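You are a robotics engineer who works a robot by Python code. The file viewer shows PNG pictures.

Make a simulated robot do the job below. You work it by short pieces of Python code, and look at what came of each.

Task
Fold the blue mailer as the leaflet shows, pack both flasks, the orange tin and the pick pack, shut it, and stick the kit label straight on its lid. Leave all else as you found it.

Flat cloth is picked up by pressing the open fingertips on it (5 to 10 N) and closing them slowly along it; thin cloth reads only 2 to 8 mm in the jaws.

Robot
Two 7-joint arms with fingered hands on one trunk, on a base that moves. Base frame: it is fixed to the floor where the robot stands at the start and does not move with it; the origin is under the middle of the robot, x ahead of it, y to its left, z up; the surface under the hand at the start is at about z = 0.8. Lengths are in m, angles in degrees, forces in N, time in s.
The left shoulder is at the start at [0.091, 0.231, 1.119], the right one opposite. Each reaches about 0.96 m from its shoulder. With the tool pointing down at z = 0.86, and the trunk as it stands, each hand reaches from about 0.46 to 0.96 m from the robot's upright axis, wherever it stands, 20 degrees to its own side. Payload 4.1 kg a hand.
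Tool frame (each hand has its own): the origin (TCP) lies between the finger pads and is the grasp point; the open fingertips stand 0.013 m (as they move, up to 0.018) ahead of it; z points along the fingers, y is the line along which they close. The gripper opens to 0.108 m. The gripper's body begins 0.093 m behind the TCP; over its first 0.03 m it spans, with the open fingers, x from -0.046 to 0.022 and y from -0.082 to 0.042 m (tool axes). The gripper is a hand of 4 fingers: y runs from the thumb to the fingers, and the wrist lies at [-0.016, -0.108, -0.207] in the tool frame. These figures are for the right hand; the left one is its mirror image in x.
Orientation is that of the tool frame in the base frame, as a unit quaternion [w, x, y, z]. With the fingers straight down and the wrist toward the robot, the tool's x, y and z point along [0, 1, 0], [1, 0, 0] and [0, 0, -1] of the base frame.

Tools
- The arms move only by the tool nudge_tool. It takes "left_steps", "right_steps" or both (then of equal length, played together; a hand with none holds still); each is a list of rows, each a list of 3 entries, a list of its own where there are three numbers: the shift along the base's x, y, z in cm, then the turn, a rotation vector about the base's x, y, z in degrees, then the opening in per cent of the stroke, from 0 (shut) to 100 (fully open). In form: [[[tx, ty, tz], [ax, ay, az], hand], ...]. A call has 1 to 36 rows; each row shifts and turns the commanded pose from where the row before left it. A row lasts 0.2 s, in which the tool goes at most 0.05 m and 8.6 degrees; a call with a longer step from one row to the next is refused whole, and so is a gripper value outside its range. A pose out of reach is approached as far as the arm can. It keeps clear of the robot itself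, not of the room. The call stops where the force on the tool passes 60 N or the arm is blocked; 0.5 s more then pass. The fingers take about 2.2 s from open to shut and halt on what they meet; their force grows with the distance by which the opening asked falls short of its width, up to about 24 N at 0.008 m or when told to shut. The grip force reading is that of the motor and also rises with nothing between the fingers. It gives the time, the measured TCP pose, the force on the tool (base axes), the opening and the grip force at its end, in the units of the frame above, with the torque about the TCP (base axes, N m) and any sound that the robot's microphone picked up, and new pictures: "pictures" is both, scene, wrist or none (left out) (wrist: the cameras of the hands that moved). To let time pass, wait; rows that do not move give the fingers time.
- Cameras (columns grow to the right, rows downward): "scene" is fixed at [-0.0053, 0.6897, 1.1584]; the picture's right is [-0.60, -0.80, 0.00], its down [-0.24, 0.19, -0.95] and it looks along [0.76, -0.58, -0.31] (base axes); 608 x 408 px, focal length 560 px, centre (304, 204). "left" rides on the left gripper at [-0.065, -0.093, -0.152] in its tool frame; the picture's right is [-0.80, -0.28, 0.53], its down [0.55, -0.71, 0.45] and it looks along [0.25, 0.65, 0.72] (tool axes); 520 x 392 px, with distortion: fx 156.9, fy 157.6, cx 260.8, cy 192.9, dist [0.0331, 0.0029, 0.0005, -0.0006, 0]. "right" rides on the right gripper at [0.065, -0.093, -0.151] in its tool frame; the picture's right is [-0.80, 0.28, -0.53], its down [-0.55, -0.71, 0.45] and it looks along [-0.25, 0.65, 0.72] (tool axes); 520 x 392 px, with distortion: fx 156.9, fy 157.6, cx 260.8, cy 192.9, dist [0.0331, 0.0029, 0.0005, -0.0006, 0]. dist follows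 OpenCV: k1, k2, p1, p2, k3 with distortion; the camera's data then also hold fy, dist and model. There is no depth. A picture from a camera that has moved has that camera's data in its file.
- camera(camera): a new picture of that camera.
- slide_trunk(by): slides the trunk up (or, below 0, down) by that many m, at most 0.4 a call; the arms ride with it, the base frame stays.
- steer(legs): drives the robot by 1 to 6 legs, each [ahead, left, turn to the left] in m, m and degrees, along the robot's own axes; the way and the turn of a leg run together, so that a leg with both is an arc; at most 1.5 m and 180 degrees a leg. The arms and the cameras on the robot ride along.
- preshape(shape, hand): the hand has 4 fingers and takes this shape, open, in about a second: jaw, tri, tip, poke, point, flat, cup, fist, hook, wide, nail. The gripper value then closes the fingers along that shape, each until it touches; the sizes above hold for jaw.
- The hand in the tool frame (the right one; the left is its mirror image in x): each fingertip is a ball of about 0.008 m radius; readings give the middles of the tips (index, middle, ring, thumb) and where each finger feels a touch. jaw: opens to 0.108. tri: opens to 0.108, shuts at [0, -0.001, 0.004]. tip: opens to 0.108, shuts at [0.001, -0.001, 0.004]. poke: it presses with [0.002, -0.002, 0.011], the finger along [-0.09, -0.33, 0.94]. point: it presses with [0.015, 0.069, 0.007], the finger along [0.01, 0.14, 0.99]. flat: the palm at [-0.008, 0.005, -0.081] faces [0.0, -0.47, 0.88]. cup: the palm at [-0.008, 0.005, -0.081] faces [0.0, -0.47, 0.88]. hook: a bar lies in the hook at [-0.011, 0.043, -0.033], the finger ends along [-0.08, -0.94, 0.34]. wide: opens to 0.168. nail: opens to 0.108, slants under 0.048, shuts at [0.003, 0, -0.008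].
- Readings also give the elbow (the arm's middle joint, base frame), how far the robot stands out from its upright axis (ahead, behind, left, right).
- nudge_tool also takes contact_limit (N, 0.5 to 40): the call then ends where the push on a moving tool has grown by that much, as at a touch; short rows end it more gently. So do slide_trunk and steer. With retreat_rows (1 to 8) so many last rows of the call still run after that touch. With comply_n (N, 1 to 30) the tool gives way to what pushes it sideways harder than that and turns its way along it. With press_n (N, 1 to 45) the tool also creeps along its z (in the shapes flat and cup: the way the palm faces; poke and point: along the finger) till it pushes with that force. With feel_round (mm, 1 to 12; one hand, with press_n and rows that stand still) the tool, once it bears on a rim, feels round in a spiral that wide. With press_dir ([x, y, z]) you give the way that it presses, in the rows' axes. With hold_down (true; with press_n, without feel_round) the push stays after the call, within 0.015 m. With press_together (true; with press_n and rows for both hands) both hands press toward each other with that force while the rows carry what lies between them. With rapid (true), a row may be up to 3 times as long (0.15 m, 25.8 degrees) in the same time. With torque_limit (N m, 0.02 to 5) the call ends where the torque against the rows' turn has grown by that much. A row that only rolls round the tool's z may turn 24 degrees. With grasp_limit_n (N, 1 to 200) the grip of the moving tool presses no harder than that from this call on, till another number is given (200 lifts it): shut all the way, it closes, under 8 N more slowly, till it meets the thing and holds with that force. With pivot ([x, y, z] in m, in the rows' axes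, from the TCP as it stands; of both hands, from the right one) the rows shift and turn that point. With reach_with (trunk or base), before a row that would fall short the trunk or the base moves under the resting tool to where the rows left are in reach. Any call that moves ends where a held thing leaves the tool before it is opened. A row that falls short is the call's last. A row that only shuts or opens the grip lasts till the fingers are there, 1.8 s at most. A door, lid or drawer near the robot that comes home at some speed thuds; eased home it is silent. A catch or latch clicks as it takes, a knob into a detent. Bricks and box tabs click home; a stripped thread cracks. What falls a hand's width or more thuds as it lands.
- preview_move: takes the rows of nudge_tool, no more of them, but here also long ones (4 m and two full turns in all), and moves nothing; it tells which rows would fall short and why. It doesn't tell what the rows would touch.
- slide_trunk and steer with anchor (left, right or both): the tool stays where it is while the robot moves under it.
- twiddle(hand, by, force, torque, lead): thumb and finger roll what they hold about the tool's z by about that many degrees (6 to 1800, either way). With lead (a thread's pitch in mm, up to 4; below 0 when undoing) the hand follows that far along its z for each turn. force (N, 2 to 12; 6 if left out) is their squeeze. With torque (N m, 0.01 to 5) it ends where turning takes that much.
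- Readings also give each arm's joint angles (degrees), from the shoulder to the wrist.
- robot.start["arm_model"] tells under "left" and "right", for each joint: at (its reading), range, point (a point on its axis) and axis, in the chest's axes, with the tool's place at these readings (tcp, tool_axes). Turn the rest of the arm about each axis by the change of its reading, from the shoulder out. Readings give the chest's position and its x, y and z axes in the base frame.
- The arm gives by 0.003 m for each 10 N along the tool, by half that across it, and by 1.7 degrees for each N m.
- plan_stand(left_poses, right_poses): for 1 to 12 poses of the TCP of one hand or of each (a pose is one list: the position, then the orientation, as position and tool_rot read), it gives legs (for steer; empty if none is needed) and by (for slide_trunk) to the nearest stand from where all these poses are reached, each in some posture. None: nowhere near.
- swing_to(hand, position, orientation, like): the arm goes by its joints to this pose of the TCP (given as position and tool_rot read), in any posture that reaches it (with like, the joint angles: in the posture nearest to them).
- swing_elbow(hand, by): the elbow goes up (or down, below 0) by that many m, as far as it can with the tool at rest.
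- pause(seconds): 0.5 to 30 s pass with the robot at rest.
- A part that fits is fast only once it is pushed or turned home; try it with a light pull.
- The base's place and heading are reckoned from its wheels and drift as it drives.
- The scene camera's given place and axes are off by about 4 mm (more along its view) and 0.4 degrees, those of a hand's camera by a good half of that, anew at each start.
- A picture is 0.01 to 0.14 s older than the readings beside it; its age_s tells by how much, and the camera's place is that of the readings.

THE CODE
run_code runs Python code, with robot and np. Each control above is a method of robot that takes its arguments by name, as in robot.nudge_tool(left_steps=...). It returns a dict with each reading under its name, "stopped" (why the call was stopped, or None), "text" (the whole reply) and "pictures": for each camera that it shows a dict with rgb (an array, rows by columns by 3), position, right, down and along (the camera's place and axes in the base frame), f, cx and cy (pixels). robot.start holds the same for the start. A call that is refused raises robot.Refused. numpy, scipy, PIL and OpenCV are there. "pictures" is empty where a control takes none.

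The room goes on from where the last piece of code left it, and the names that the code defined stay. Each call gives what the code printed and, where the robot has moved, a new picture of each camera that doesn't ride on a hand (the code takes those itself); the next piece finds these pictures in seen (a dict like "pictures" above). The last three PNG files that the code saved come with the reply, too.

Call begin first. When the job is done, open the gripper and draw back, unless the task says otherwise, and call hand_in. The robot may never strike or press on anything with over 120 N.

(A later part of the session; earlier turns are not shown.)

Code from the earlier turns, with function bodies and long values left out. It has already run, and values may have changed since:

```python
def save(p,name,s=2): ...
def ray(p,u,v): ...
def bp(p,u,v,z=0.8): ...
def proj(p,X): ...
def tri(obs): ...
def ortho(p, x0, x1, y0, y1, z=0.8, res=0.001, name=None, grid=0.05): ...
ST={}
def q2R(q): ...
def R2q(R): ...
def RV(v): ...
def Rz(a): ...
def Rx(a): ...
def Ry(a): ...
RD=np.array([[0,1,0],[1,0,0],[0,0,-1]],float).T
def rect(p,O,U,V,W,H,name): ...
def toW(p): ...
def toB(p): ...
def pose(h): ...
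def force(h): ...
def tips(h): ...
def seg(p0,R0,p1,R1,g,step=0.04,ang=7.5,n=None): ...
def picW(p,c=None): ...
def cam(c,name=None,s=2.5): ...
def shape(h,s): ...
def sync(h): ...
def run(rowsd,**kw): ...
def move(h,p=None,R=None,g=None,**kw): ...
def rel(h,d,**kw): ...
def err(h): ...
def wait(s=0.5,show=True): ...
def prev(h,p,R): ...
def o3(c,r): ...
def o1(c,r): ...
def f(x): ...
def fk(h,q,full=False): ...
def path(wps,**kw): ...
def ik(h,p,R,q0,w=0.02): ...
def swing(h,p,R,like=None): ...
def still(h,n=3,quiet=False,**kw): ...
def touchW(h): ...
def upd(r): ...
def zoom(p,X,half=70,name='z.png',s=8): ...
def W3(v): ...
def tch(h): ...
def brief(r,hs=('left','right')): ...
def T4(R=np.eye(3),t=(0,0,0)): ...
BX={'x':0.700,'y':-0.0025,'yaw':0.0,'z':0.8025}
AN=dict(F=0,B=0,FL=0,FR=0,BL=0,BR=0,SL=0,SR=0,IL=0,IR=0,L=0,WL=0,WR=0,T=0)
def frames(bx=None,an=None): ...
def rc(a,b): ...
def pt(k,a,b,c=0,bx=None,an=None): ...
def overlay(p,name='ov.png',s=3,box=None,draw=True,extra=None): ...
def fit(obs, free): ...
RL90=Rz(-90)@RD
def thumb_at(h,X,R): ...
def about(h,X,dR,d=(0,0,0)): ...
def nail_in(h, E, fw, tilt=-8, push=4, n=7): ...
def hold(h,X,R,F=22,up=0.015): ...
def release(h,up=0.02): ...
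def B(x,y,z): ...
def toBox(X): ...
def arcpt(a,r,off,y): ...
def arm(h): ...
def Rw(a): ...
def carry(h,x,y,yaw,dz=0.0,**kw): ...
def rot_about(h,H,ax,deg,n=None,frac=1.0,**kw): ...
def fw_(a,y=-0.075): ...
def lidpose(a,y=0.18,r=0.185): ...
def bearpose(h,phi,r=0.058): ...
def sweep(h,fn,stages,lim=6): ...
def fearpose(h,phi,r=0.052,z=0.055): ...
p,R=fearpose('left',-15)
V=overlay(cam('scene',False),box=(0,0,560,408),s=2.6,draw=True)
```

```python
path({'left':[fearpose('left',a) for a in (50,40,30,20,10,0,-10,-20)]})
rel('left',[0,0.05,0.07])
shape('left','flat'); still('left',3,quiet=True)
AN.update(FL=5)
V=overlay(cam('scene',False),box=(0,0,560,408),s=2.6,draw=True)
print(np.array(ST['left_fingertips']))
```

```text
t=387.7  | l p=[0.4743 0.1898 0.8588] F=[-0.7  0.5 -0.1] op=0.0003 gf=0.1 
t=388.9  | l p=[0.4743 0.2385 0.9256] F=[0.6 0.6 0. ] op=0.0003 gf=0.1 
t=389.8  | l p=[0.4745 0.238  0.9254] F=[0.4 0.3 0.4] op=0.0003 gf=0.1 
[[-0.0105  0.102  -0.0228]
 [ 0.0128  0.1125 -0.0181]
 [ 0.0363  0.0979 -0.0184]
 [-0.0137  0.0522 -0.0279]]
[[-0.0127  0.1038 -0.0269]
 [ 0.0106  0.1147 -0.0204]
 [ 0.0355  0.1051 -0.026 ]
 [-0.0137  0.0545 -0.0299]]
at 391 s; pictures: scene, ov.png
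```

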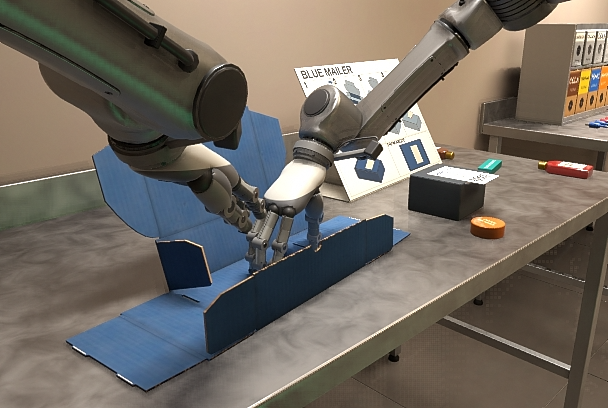

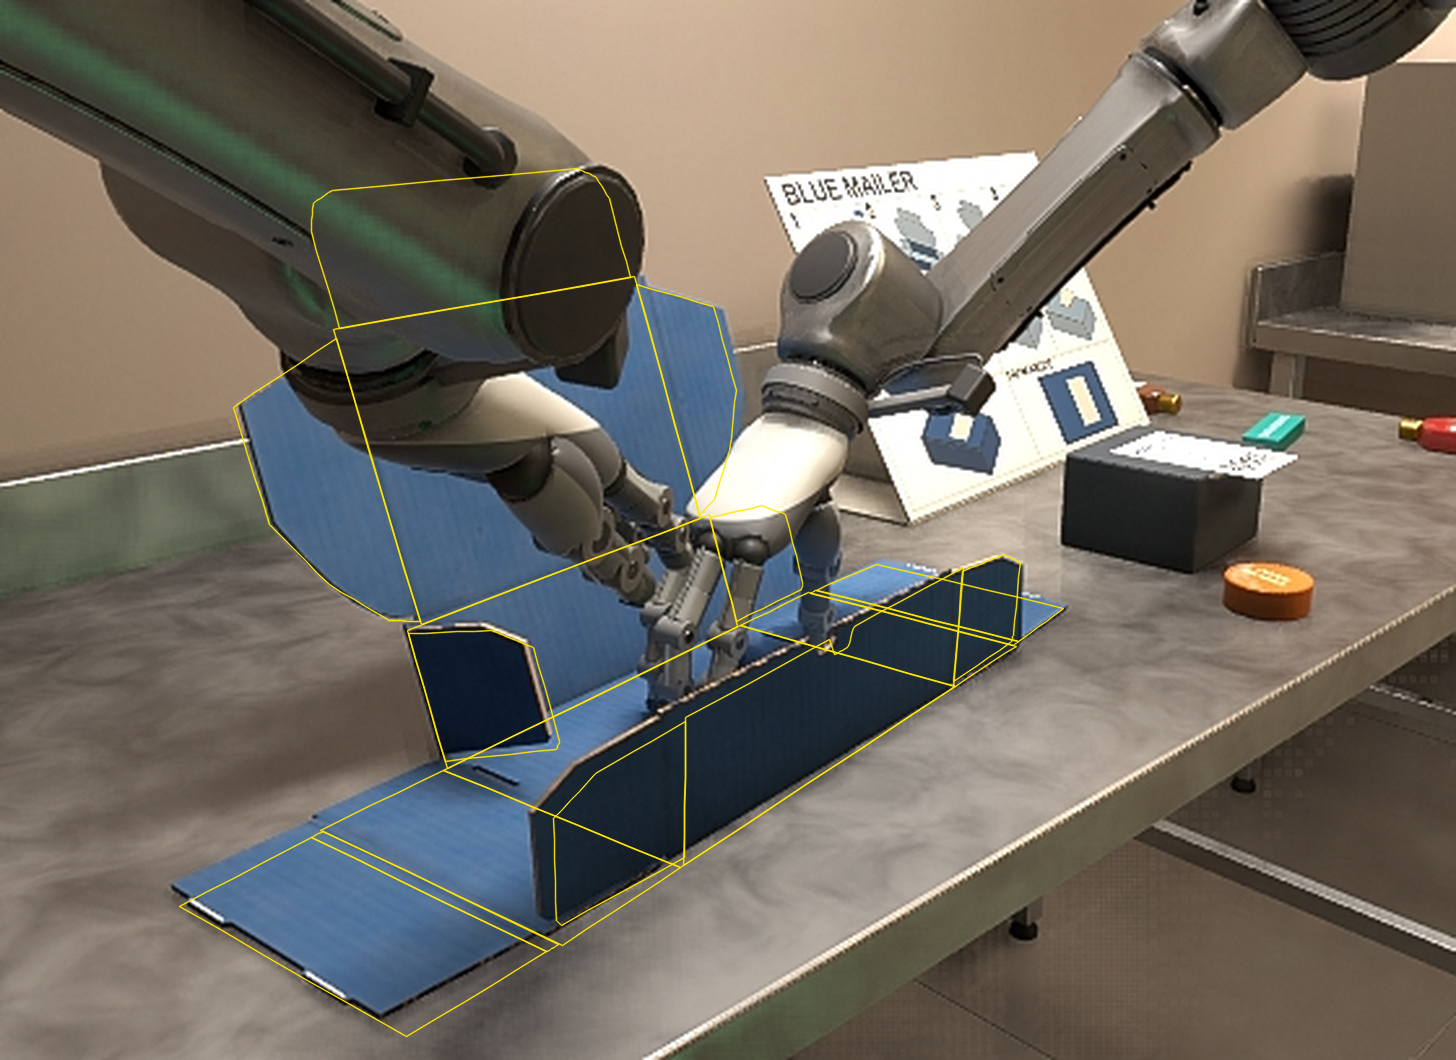

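```python
fit([(V,'IL',.071,.0755,383,1013),(V,'IL',.071,-.0755,171,886),(V,'FL',.076,.057,533,812),(V,'IR',.071,-.0755,1067,607),(V,'BL',.076,-.057,529,641),(V,'BL',.076,-.008,551,738),(V,'B',.076,.123,405,626),(V,'F',.076,-.123,660,711),(V,'SL',.0765,-.081,314,815)],['x','y','yaw','B','F','FL','BL'])
def fear1(h,phi,r=0.064):
    sg=1 if h=='left' else -1
    yaw=np.interp(phi,[0,40,85],[-75,-90,-118])*sg; R=Rz(BX['yaw']+yaw)@Ry(5)@RD
    t=np.radians(phi); X=B(-0.083+r*np.sin(t)-0.010*np.cos(t),sg*(0.123+r*np.cos(t)+0.010*np.sin(t)),0.027)
    return X-R@(np.array([0.0355*sg,0.105,-0.026])),R
p,R=fear1('left',-14)
move('left',p+[-0.01,0.02,0.09],R)
move('left',p+[-0.01,0.02,0.02],R)
move('left',p,R,contact_limit=4)
print([toBox(t) for t in tips('left')])
sweep('left',lambda a:fear1('left',a),(range(-6,16,5),range(20,36,5),range(40,61,5),range(65,81,5)),lim=3.5)
AN.update(FL=85)
V=overlay(cam('scene',False),box=(0,0,560,408),s=2.6,draw=True)
Vr=overlay(cam('right',False),s=2.6,name='ovr.png')
```

```text
{'x': 617.5, 'y': 39.1, 'yaw': 7.3, 'B': 74.2, 'F': 90.3, 'FL': 1.5, 'BL': 102.1} res [-1.   1.9  0.2  0.5  0.5 -1.1 -0.2  0.4 -0.3  0.8  0.1 -0.9  0.4 -2.   0.4 -1.4 -0.1  0.2]
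t=394.0  | l p=[0.4031 0.3106 0.8981] F=[0.3 0.1 0.5] op=0.1036 gf=0.1 
t=395.0  | l p=[0.4055 0.3134 0.8277] F=[-0.2  0.3  0.8] op=0.1036 gf=0.0 
t=396.9  | l p=[0.4154 0.2924 0.8095] F=[ 0.6 -0.3  0.3] op=0.1036 gf=0.1 
[array([-0.1531,  0.1716,  0.0273]), array([-0.1279,  0.1677,  0.02  ]), array([-0.1062,  0.1829,  0.0265]), array([-0.1667,  0.2185,  0.0346])]
t=398.6  | l p=[0.4543 0.3063 0.8081] F=[-1.   0.  -0.9] op=0.1036 gf=0.1 tch=[None, None, [0.5256, 0.206, 0.8241], None] 
t=400.0  | l p=[0.4905 0.31   0.8081] F=[-0.8 -0.4 -0.2] op=0.1036 gf=0.0 tch=[None, None, [0.5484, 0.2031, 0.8223], None] 
t=401.5  | l p=[0.5405 0.3047 0.8085] F=[-1.4  0.5  0.3] op=0.1036 gf=0.0 tch=[None, None, [0.57, 0.1858, 0.8244], None] 
t=403.0  | l p=[0.577  0.2899 0.8089] F=[-0.7  1.1 -0.5] op=0.1036 gf=0.0 tch=[None, None, [0.5803, 0.1687, 0.8252], None]
at 404 s; pictures: scene, ov.png, ovr.png
```

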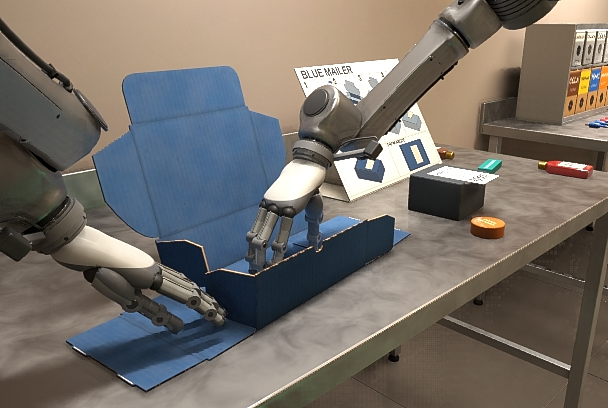

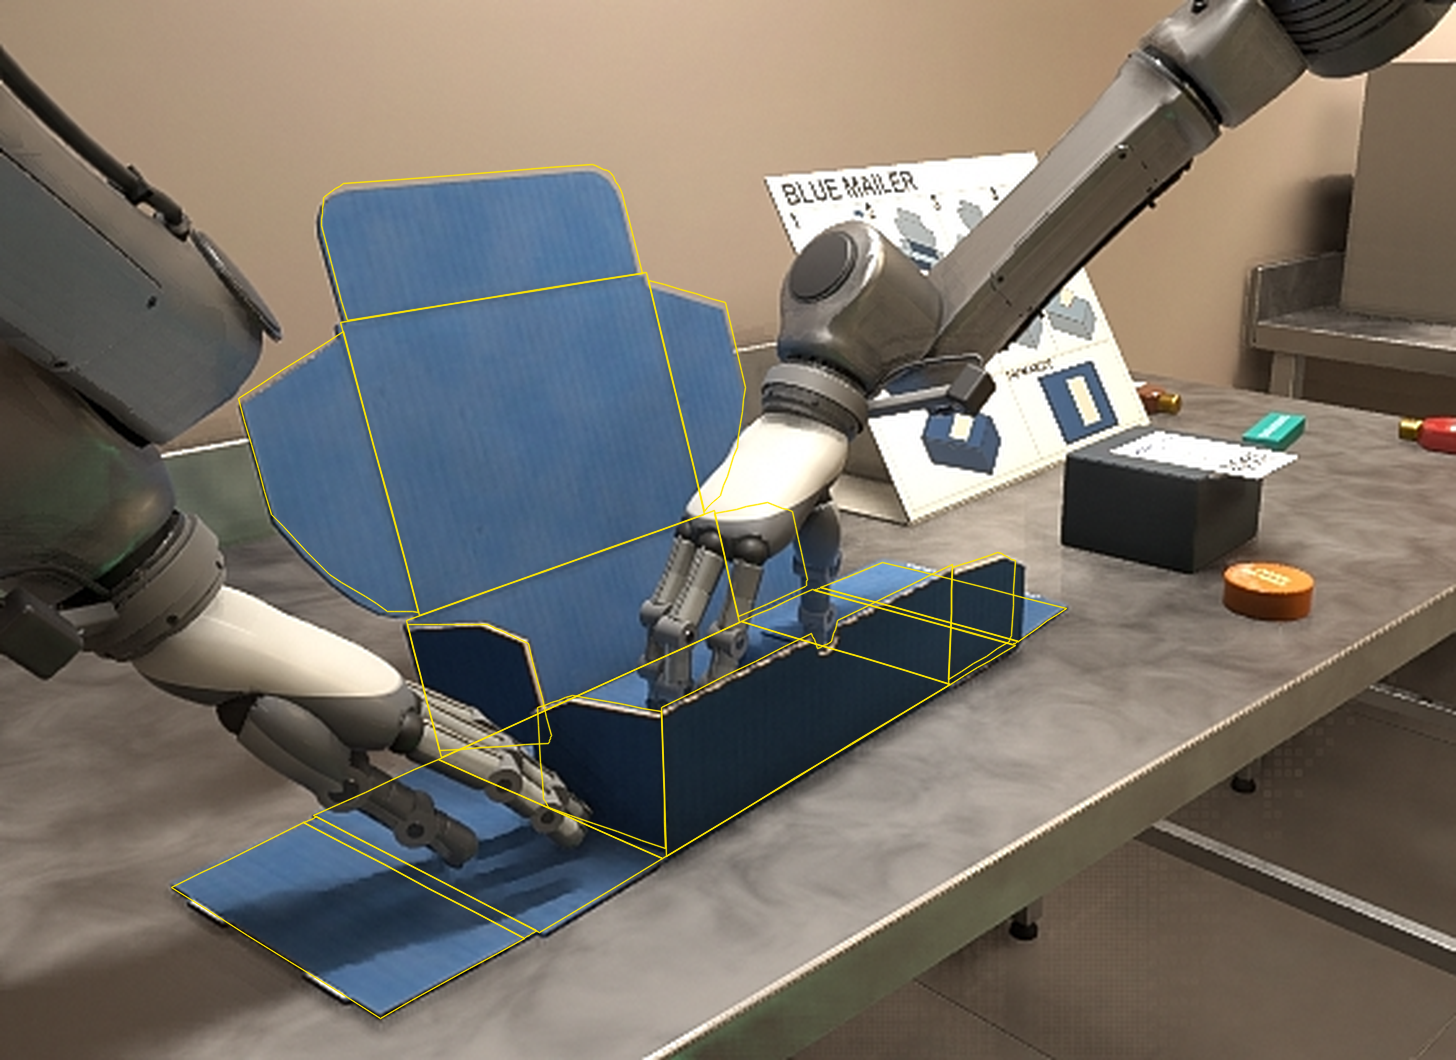

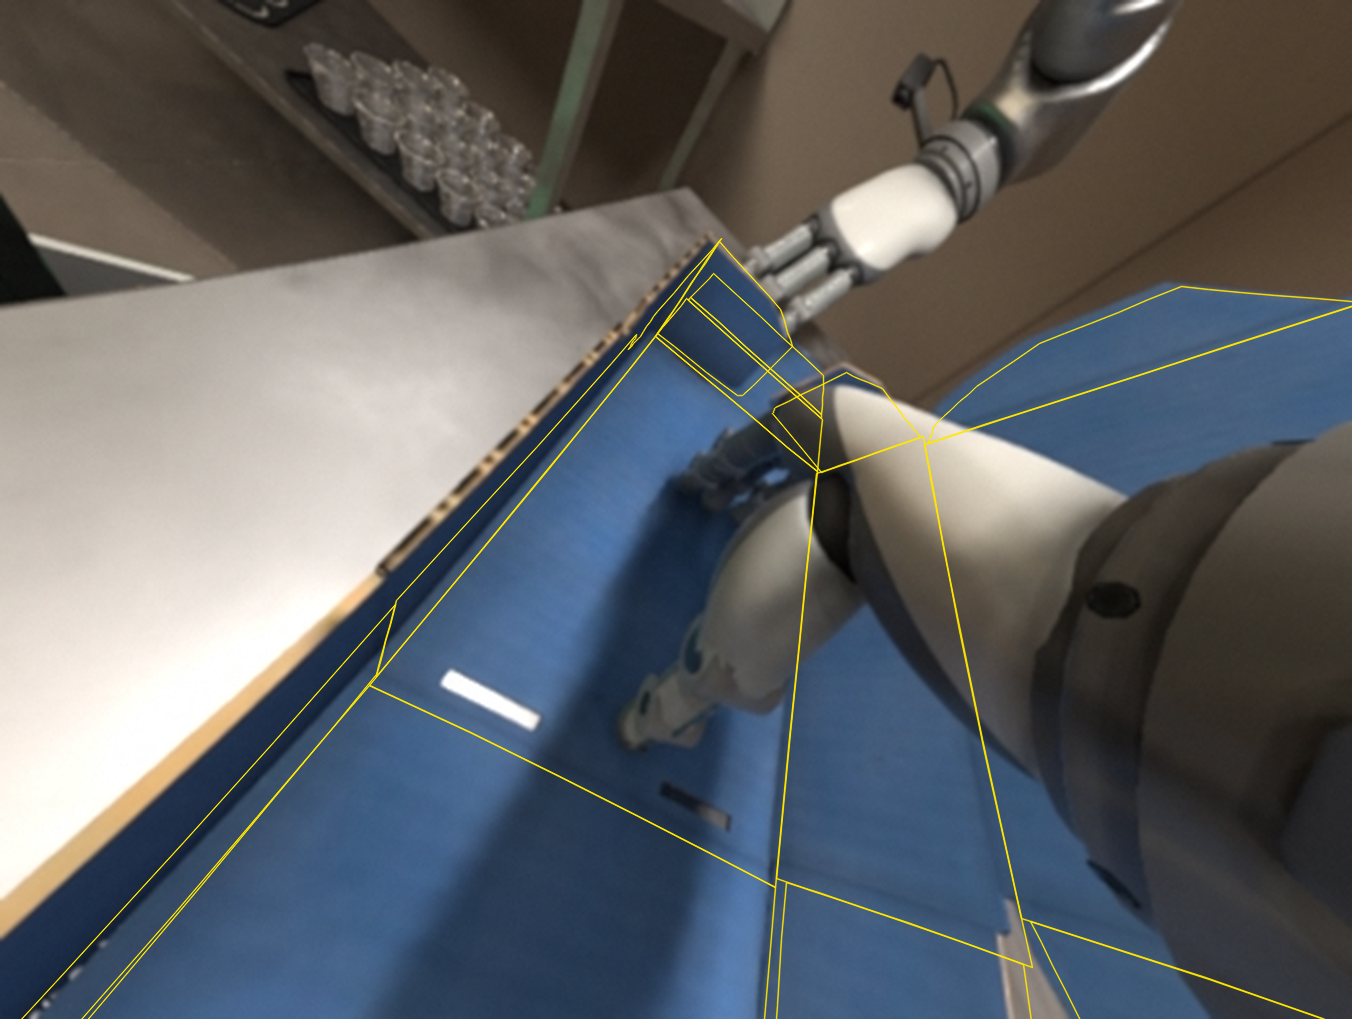

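```python
def earang(h,hx,front=True):
    sg=1 if h=='left' else -1; out=[]
    for t in tips(h)[:3]:
        b=toBox(t); dx=(b[0]-hx)*(1 if front else -1); dy=b[1]*sg-0.123; d=np.hypot(dx,dy)
        out.append((round(float(np.degrees(np.arctan2(dx,dy))+np.degrees(np.arcsin(min(1,0.0095/d)))),1),round(float(d),3)))
    return out
print(earang('left',-0.083))
ey=Rz(BX['yaw'])@np.array([0,1,0]); ex=Rz(BX['yaw'])@np.array([1,0,0])
for d in (0.012,0.010,0.006,0.003):
    rel('left',-ey*d,step=0.004); a=earang('left',-0.083); print(a)
    if max(x[0] for x in a)>119: break
rel('left',ey*0.05,step=0.01)
rel('left',[0,0.04,0.10])
AN.update(FL=88)
V=overlay(cam('scene',False),box=(0,0,560,408),s=2.6,draw=True)
Vr=overlay(cam('right',False),s=2.6,name='ovr.png')
```

```text
[(36.8, 0.045), (72.1, 0.041), (81.8, 0.065)]
t=407.4  | l p=[0.579  0.2772 0.808 ] F=[ 0.1  1.1 -0.4] op=0.1036 gf=0.0 tch=[None, None, [0.5817, 0.1544, 0.8236], None] 
[(50.7, 0.034), (91.6, 0.037), (93.6, 0.063)]
t=408.6  | l p=[0.5809 0.2674 0.8077] F=[ 0.3  0.4 -0.8] op=0.1036 gf=0.1 tch=[None, [0.5586, 0.1442, 0.8159], None, None] 
[(69.1, 0.027), (105.6, 0.039), (101.7, 0.062)]
t=409.6  | l p=[0.5807 0.2606 0.8079] F=[-0.6  0.7 -0.5] op=0.1036 gf=0.0 tch=[None, [0.5585, 0.1376, 0.8167], None, None] 
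[(85.3, 0.022), (115.6, 0.039), (108.0, 0.062)]
t=410.4  | l p=[0.5813 0.2586 0.8094] F=[-0.3  0.9 -0.2] op=0.1036 gf=0.0 tch=[None, [0.5497, 0.1376, 0.8196], None, None] 
[(91.6, 0.021), (119.9, 0.037), (109.7, 0.063)]
t=412.0  | l p=[0.5759 0.3076 0.8079] F=[ 0.7 -0.1 -0.4] op=0.1036 gf=0.1 
t=413.1  | l p=[0.574  0.3488 0.9081] F=[0.5 0.  0.7] op=0.1036 gf=0.0
at 414 s; pictures: scene, ov.png, ovr.png
```

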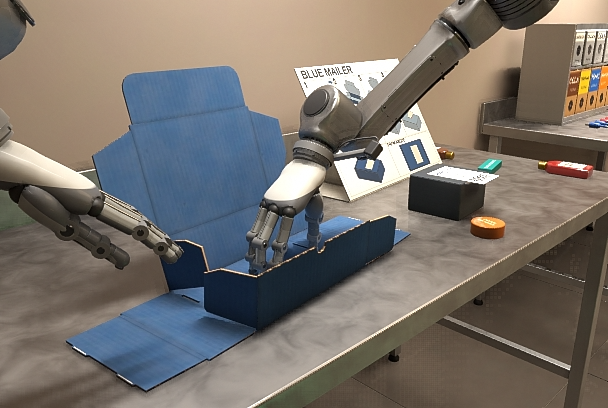

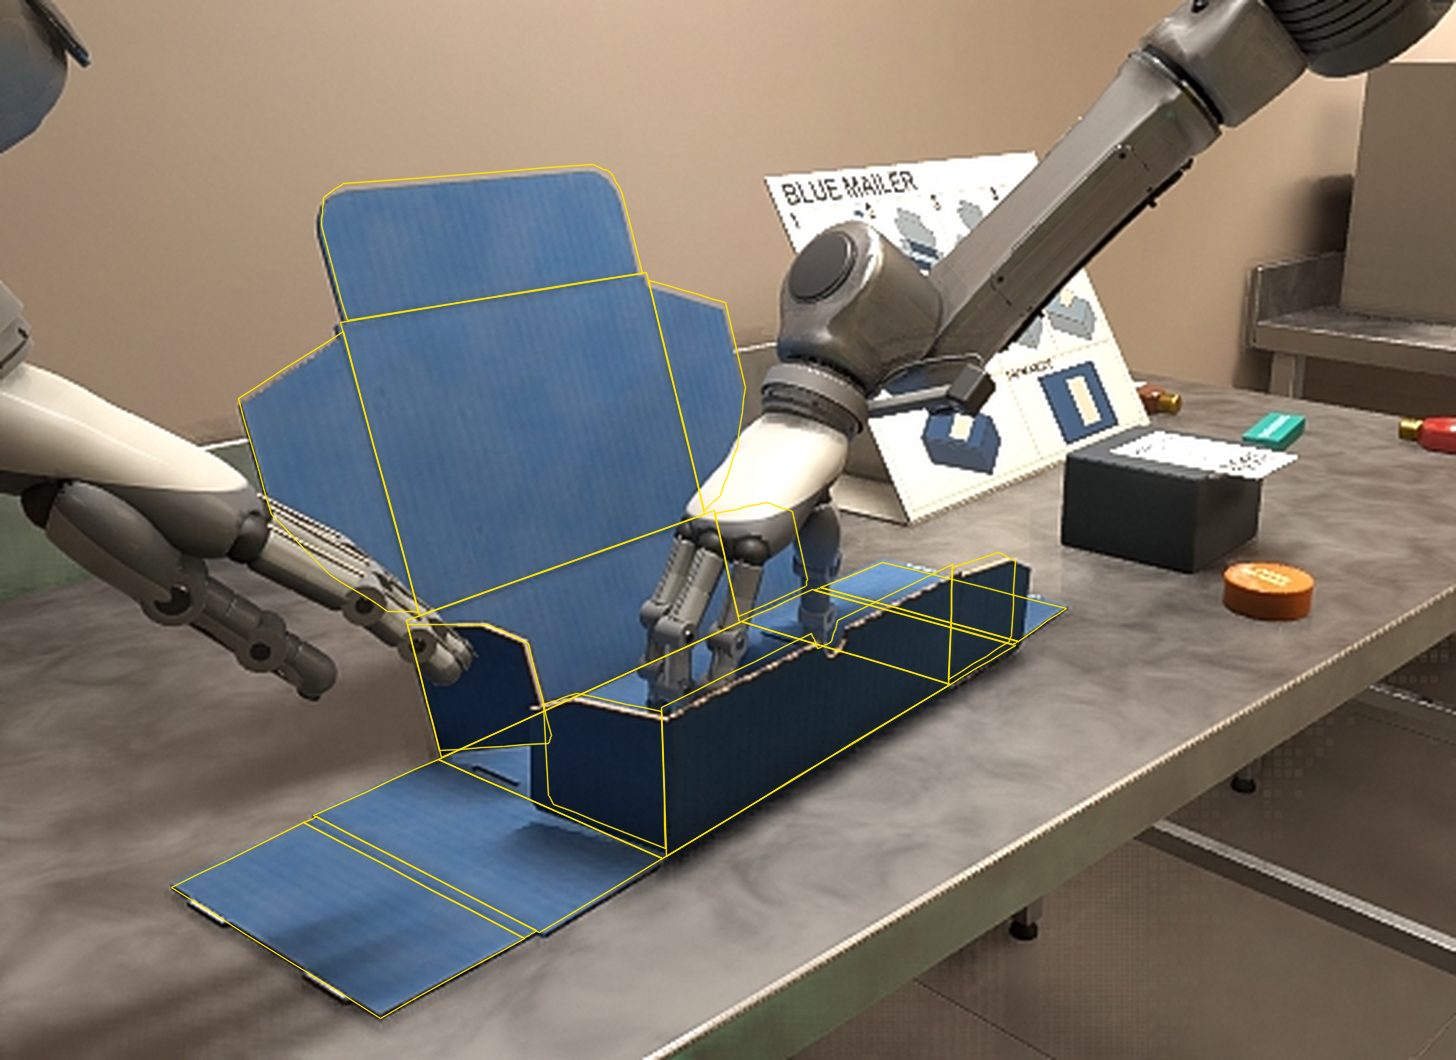

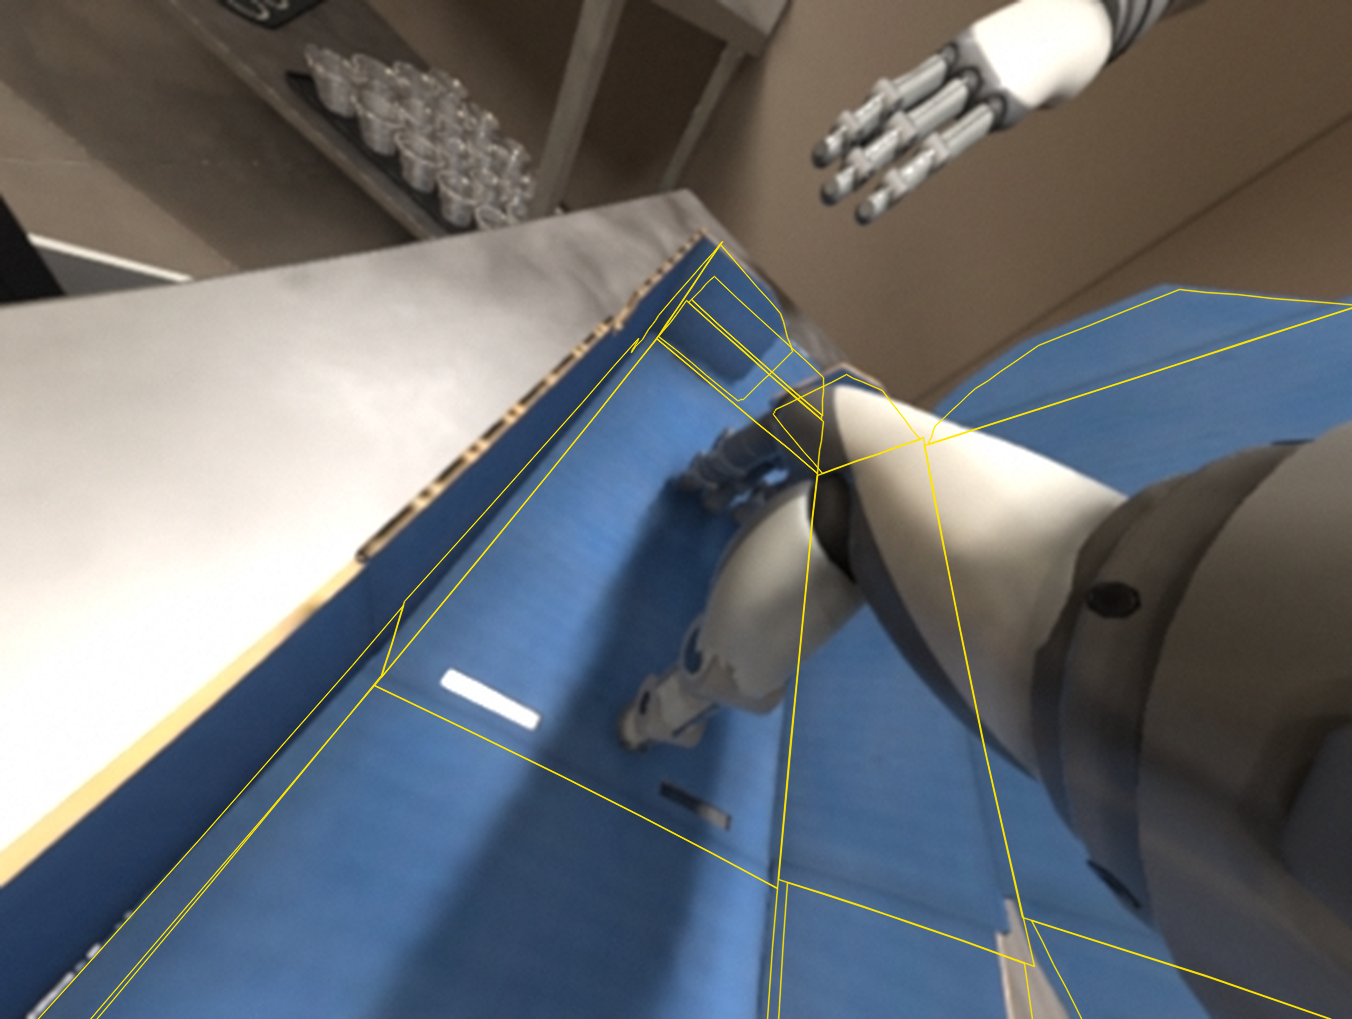

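```python
AN.update(FL=78,F=86)
release('right',0.11)
rel('left',[0,0.08,0.05],quiet=True)
Rp=Rz(BX['yaw'])@RD
move('right',B(-0.084,-0.035,0.125),Rp,g=55)
move('right',B(-0.084,-0.035,0.052),Rp,contact_limit=4)
move('right',g=20); move('right',g=0)
carry('right',0.63,0.085,-1.0,dz=0.001)
move('right',g=55)
rel('right',[0,0,0.08])
BX['yaw']=0
SB=(0,0,500,408)
V=overlay(cam('scene',False),box=SB,s=2.9,draw=True)
```

```text
t=422.5  | r p=[ 0.5351 -0.0087  0.9274] F=[ 0.3  0.4 -0.8] op=0.0593 gf=0.0 
t=425.8  | r p=[ 0.5357 -0.0112  0.8564] F=[ 0.8 -0.1  0.2] op=0.0593 gf=0.0 
t=427.5  | r p=[ 0.5361 -0.0112  0.8567] F=[-0.  -0.   0.1] op=0.0237 gf=0.1 
t=429.4  | r p=[ 0.5361 -0.0111  0.8566] F=[ 0.2 -0.1  0. ] op=0.0008 gf=23.6 tch=[[0.5376, -0.009, 0.8531], [0.5376, -0.0188, 0.8527], [0.5346, -0.0371, 0.8565], [0.5344, -0.0123, 0.8548]] 
t=431.1  | r p=[0.5415 0.0475 0.8562] F=[-0.1 -1.4  2.5] op=0.0000 gf=24.1 tch=[[0.5434, 0.0558, 0.8525], [0.5402, 0.039, 0.8529], [0.5368, 0.0223, 0.8576], [0.5401, 0.0476, 0.8543]] 
t=433.0  | r p=[0.5416 0.0477 0.8557] F=[ 0.2 -0.3  0.8] op=0.0580 gf=0.1 
t=434.6  | r p=[0.5422 0.052  0.9372] F=[-0.5  0.3  0.2] op=0.0583 gf=0.0
at 435 s; pictures: scene, ov.png
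```

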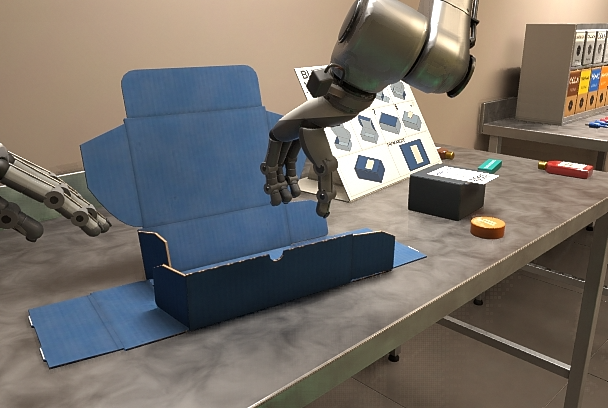

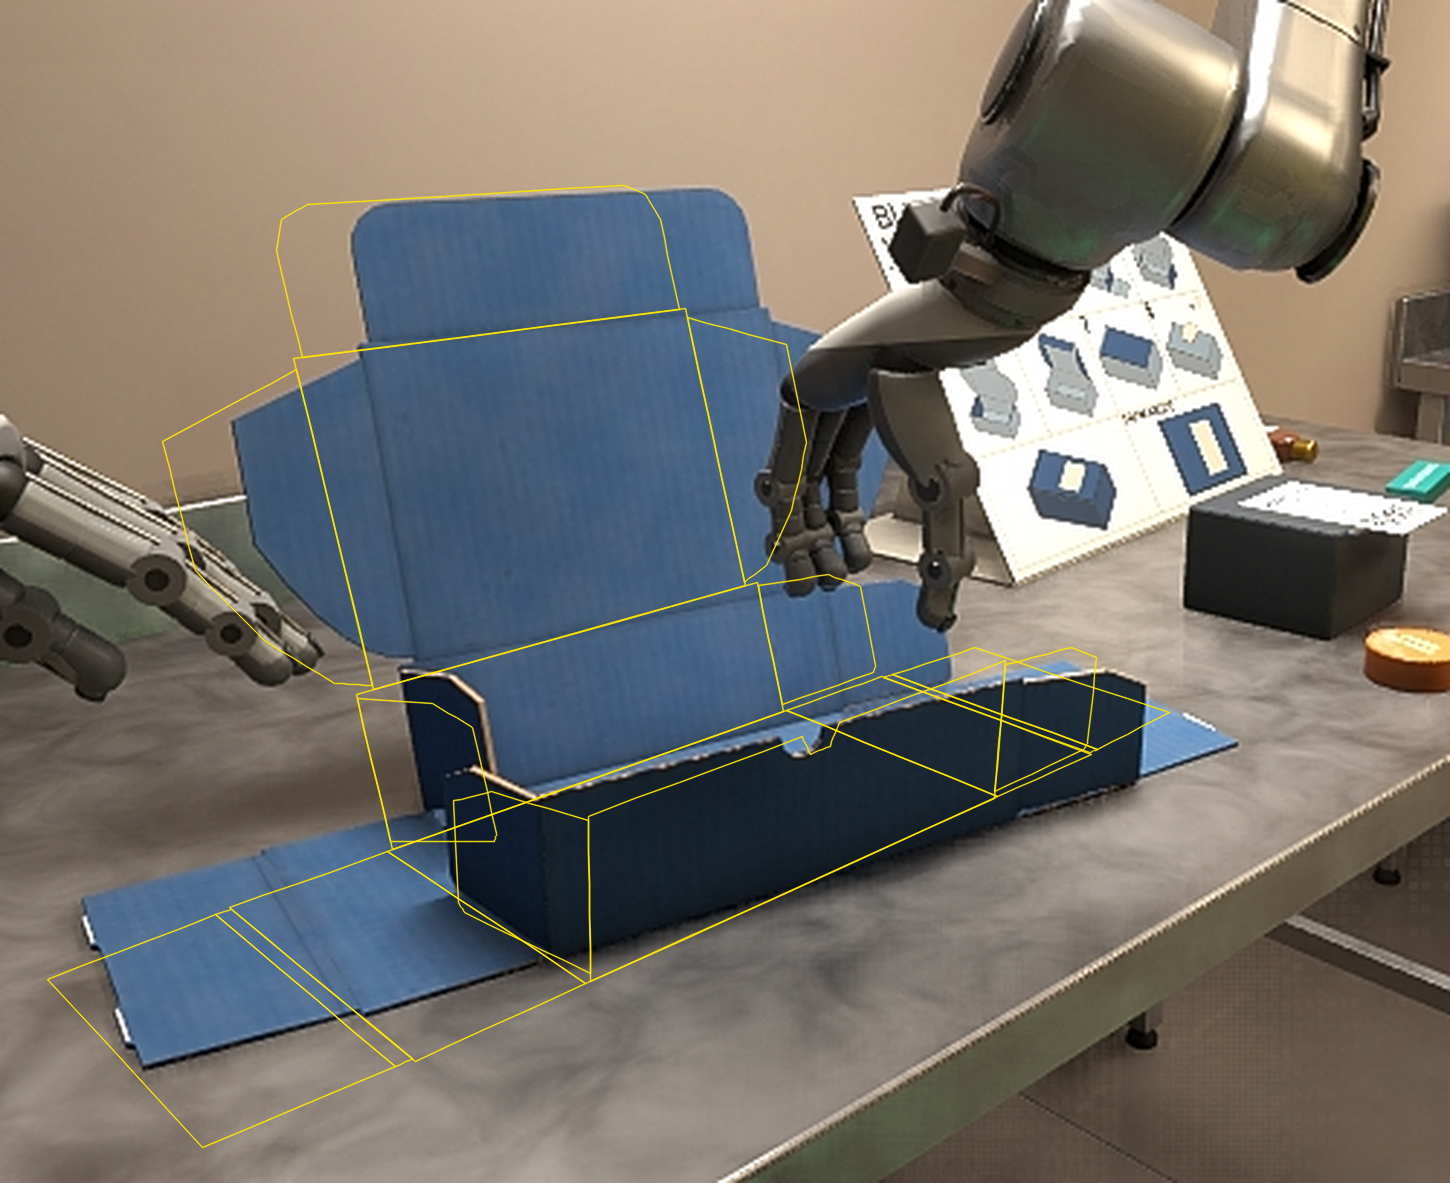

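```python
fit([(V,'IL',.071,.0755,143,1065),(V,'IL',.071,-.0755,83,900),(V,'FR',.076,-.057,1145,685),(V,'IR',.071,-.0755,1238,742),(V,'BL',.076,-.057,482,698),(V,'B',.076,.123,402,670),(V,'F',.076,-.123,538,797),(V,'L',.158,.114,358,346),(V,'L',.158,-.114,768,308),(V,'WL',.067,-.13,233,423)],['x','y','yaw','B','F','L','BL'])
shape('left','jaw')
c=B(-0.005,0.02,0); Rh=Rz(BX['yaw'])@Rx(-1.2)@RL90
move('right',[0.55,-0.20,0.97],Rz(60)@RD)
move('left',[c[0]-0.02,c[1],0.94],Rh)
hold('left',c,Rh,18)
shape('right','flat'); still('right',3,quiet=True); print(np.array(ST['right_fingertips']))
V=overlay(cam('scene',False),box=SB,s=2.9,draw=True)
```

```text
{'x': 631.4, 'y': 72.2, 'yaw': -12.1, 'B': 73.2, 'F': 85.9, 'L': -2.2, 'BL': 101.5} res [-0.5  1.2  0.1 -0.1  0.2 -1.3  1.7  1.   0.1  0.3 -0.6 -2.8  1.1 -0.5  0.6 -0.6 -0.8  0.2 -1.7 -2.6]
t=435.5  | l p=[0.5734 0.4257 0.9587] F=[-0.4  0.7 -0.1] op=0.1067 gf=0.0 
[[-0.0086  0.0611  0.0034]
 [ 0.0108  0.0645  0.0037]
 [ 0.0275  0.0659 -0.0011]
 [ 0.0064 -0.0582  0.0034]]
t=438.3  | r p=[ 0.5458 -0.204   0.9746] F=[0.3 0.4 0.3] op=0.0583 gf=0.0 
t=441.2  | l p=[0.6126 0.0897 0.938 ] F=[-0.8 -0.6  0.8] op=0.1082 gf=0.0 
t=445.5  | l p=[0.6316 0.0888 0.8135] F=[-1.3  1.5 14.3] op=0.1074 gf=0.1 tch=[None, [0.6266, 0.0256, 0.8038], None, [0.6525, 0.1496, 0.8035]] 
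t=446.4  | r p=[ 0.5451 -0.2035  0.973 ] F=[-1.   0.  -0.5] op=0.1042 gf=0.0 
[[ 0.0114  0.1015 -0.025 ]
 [-0.0112  0.1087 -0.0148]
 [-0.0336  0.098  -0.0186]
 [ 0.0146  0.0528 -0.0283]]
[[ 0.0136  0.103  -0.0256]
 [-0.0105  0.1148 -0.0204]
 [-0.0356  0.1048 -0.0256]
 [ 0.0141  0.0524 -0.0293]]
at 448 s; pictures: scene, ov.png
```

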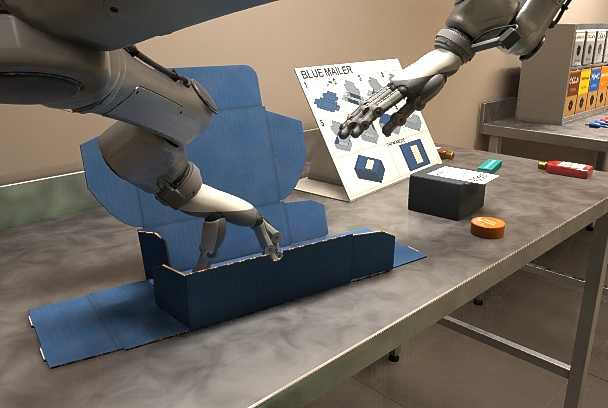

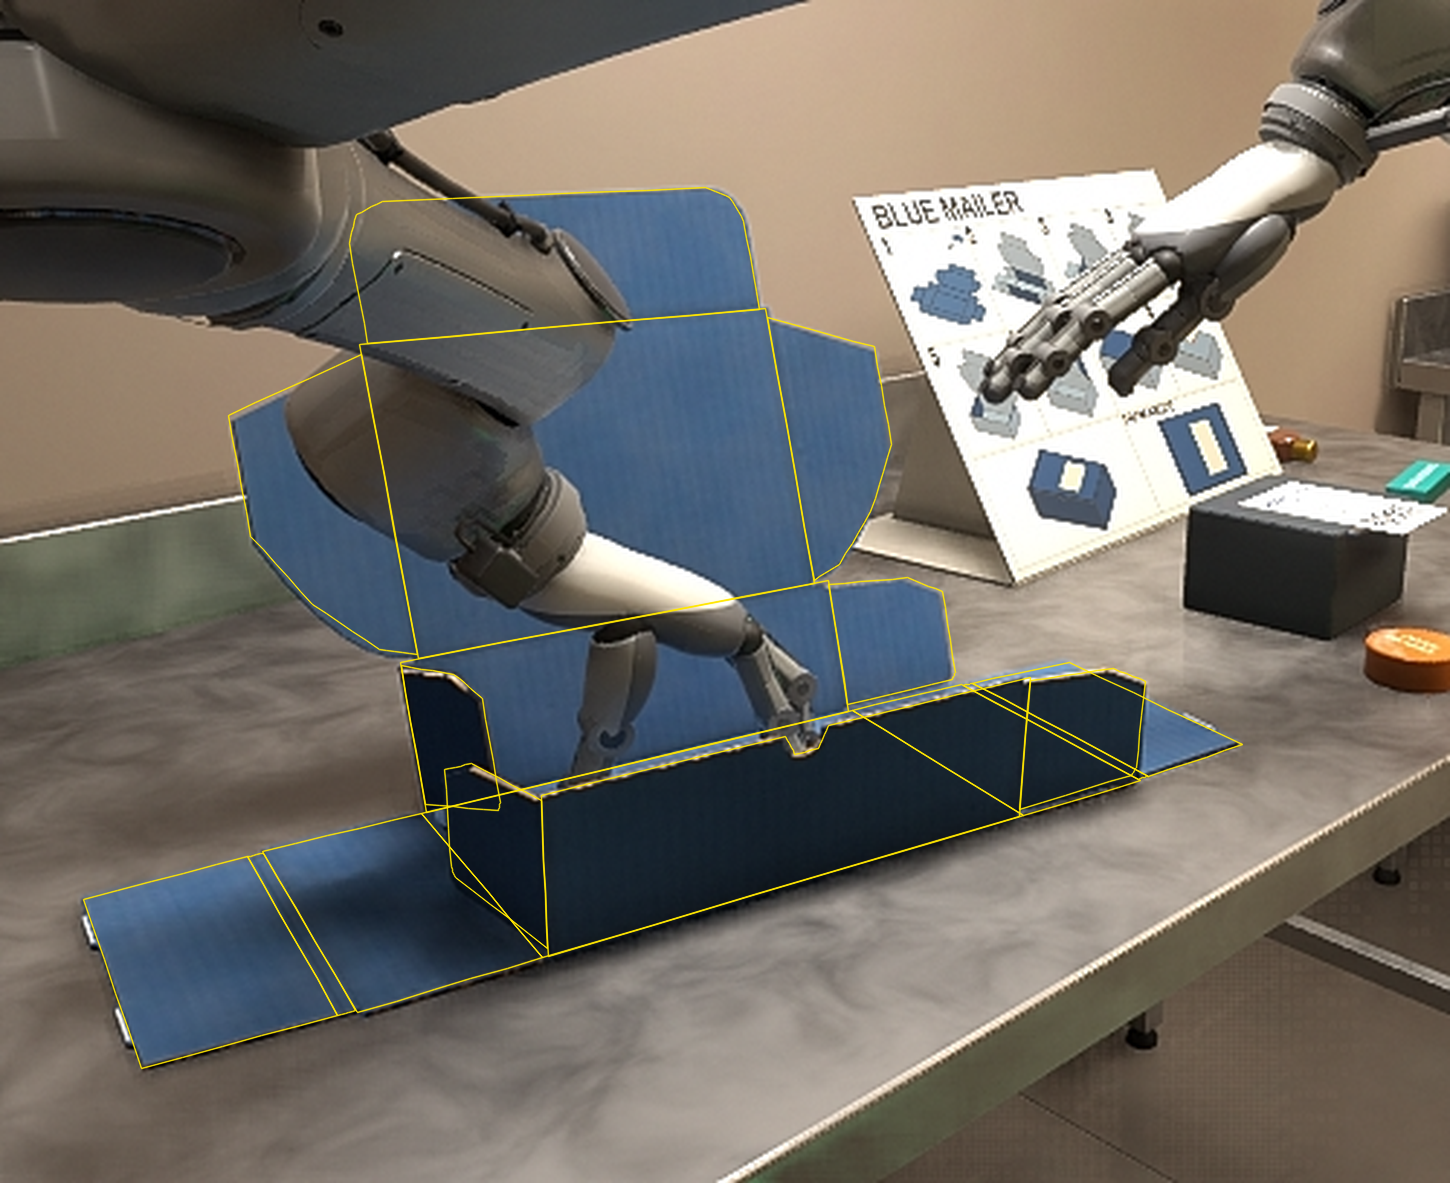

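```python
ey=Rz(BX['yaw'])@np.array([0,1,0]); ex=Rz(BX['yaw'])@np.array([1,0,0])
p,R=bearpose('right',-24)
q=np.array(ST['right_joint angles'])
for a in(-24,30,60,90,115):
    q,e=ik('right',*bearpose('right',a),q); print(a,np.round(q),round(e,1),fk('right',q,True)[2][[3,5]].ravel())
move('right',p-ey*0.05-ex*0.10+[0,0,0.10],R)
move('right',p-ey*0.05+[0,0,0.04],R,contact_limit=4)
move('right',p,R,contact_limit=4)
V=overlay(cam('scene',False),box=(150,0,608,408),s=2.9,draw=False,name='ov1.png')
if sweep('right',lambda a:bearpose('right',a),(range(-18,13,6),range(18,37,6),range(42,61,6),range(65,91,5),range(94,111,4)),lim=4):
    print(earang('right',0.088,False))
AN.update(BR=120)
V=overlay(cam('scene',False),box=SB,s=2.9,draw=True)
Vr=overlay(cam('right',False),s=2.6,name='ovr.png')
```

```text
-24 [  91.   39. -147.   66.   16.   36.   71.] 0.0 [ 0.4515 -0.3598  1.2793  0.6999 -0.2989  1.0558]
30 [  94.   45. -144.   81.   12.   26.   70.] 0.0 [ 0.4373 -0.3889  1.3053  0.6467 -0.294   1.0558]
60 [  95.   45. -144.   87.   12.   21.   71.] 0.0 [ 0.4369 -0.3875  1.3125  0.626  -0.2716  1.0558]
90 [  95.   47. -139.  102.   15.   -1.   82.] 0.0 [ 0.4308 -0.3982  1.3189  0.5646 -0.2302  1.0558]
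115 [  93.   45. -133.  113.   20.  -27.  100.] 0.0 [ 0.4389 -0.385   1.3065  0.5103 -0.1664  1.0558]
t=449.1  | r p=[ 0.5855 -0.2573  0.9371] F=[-0.3  0.2  1. ] op=0.1042 gf=0.1 
t=454.1  | r p=[ 0.6832 -0.2791  0.8752] F=[-0.2  0.6  0.5] op=0.1042 gf=0.2 
t=457.1  | r p=[ 0.6934 -0.2277  0.8368] F=[ 0.1  0.5 -1.1] op=0.1042 gf=0.0 
t=458.8  | r p=[ 0.657  -0.2306  0.8354] F=[-0.5 -0.4  0. ] op=0.1042 gf=0.0 tch=[[0.6617, -0.121, 0.8448], None, None, None] 
t=460.1  | r p=[ 0.6375 -0.2206  0.8374] F=[ 2.3 -0.9  0.7] op=0.0000 gf=0.1 tch=[[0.6441, -0.1036, 0.8439], None, None, None] 
t=461.3  | r p=[ 0.6203 -0.2013  0.837 ] F=[ 0.5 -0.5 -1.3] op=0.1036 gf=0.1 tch=[[0.6271, -0.085, 0.8424], None, None, None] 
t=463.0  | r p=[ 0.5811 -0.1631  0.8356] F=[ 0.3 -1.7  1.2] op=0.1036 gf=0.2 tch=[None, [0.6499, -0.0594, 0.8338], None, None] 
t=464.5  | r p=[ 0.5571 -0.124   0.8375] F=[-0.5 -0.8  0.5] op=0.1036 gf=0.0 tch=[[0.6318, -0.0353, 0.8414], None, None, None] 
[(104.6, 0.067), (100.9, 0.043), (70.0, 0.033)]
at 465 s; pictures: scene, ov1.png, ov.png, ovr.png
```

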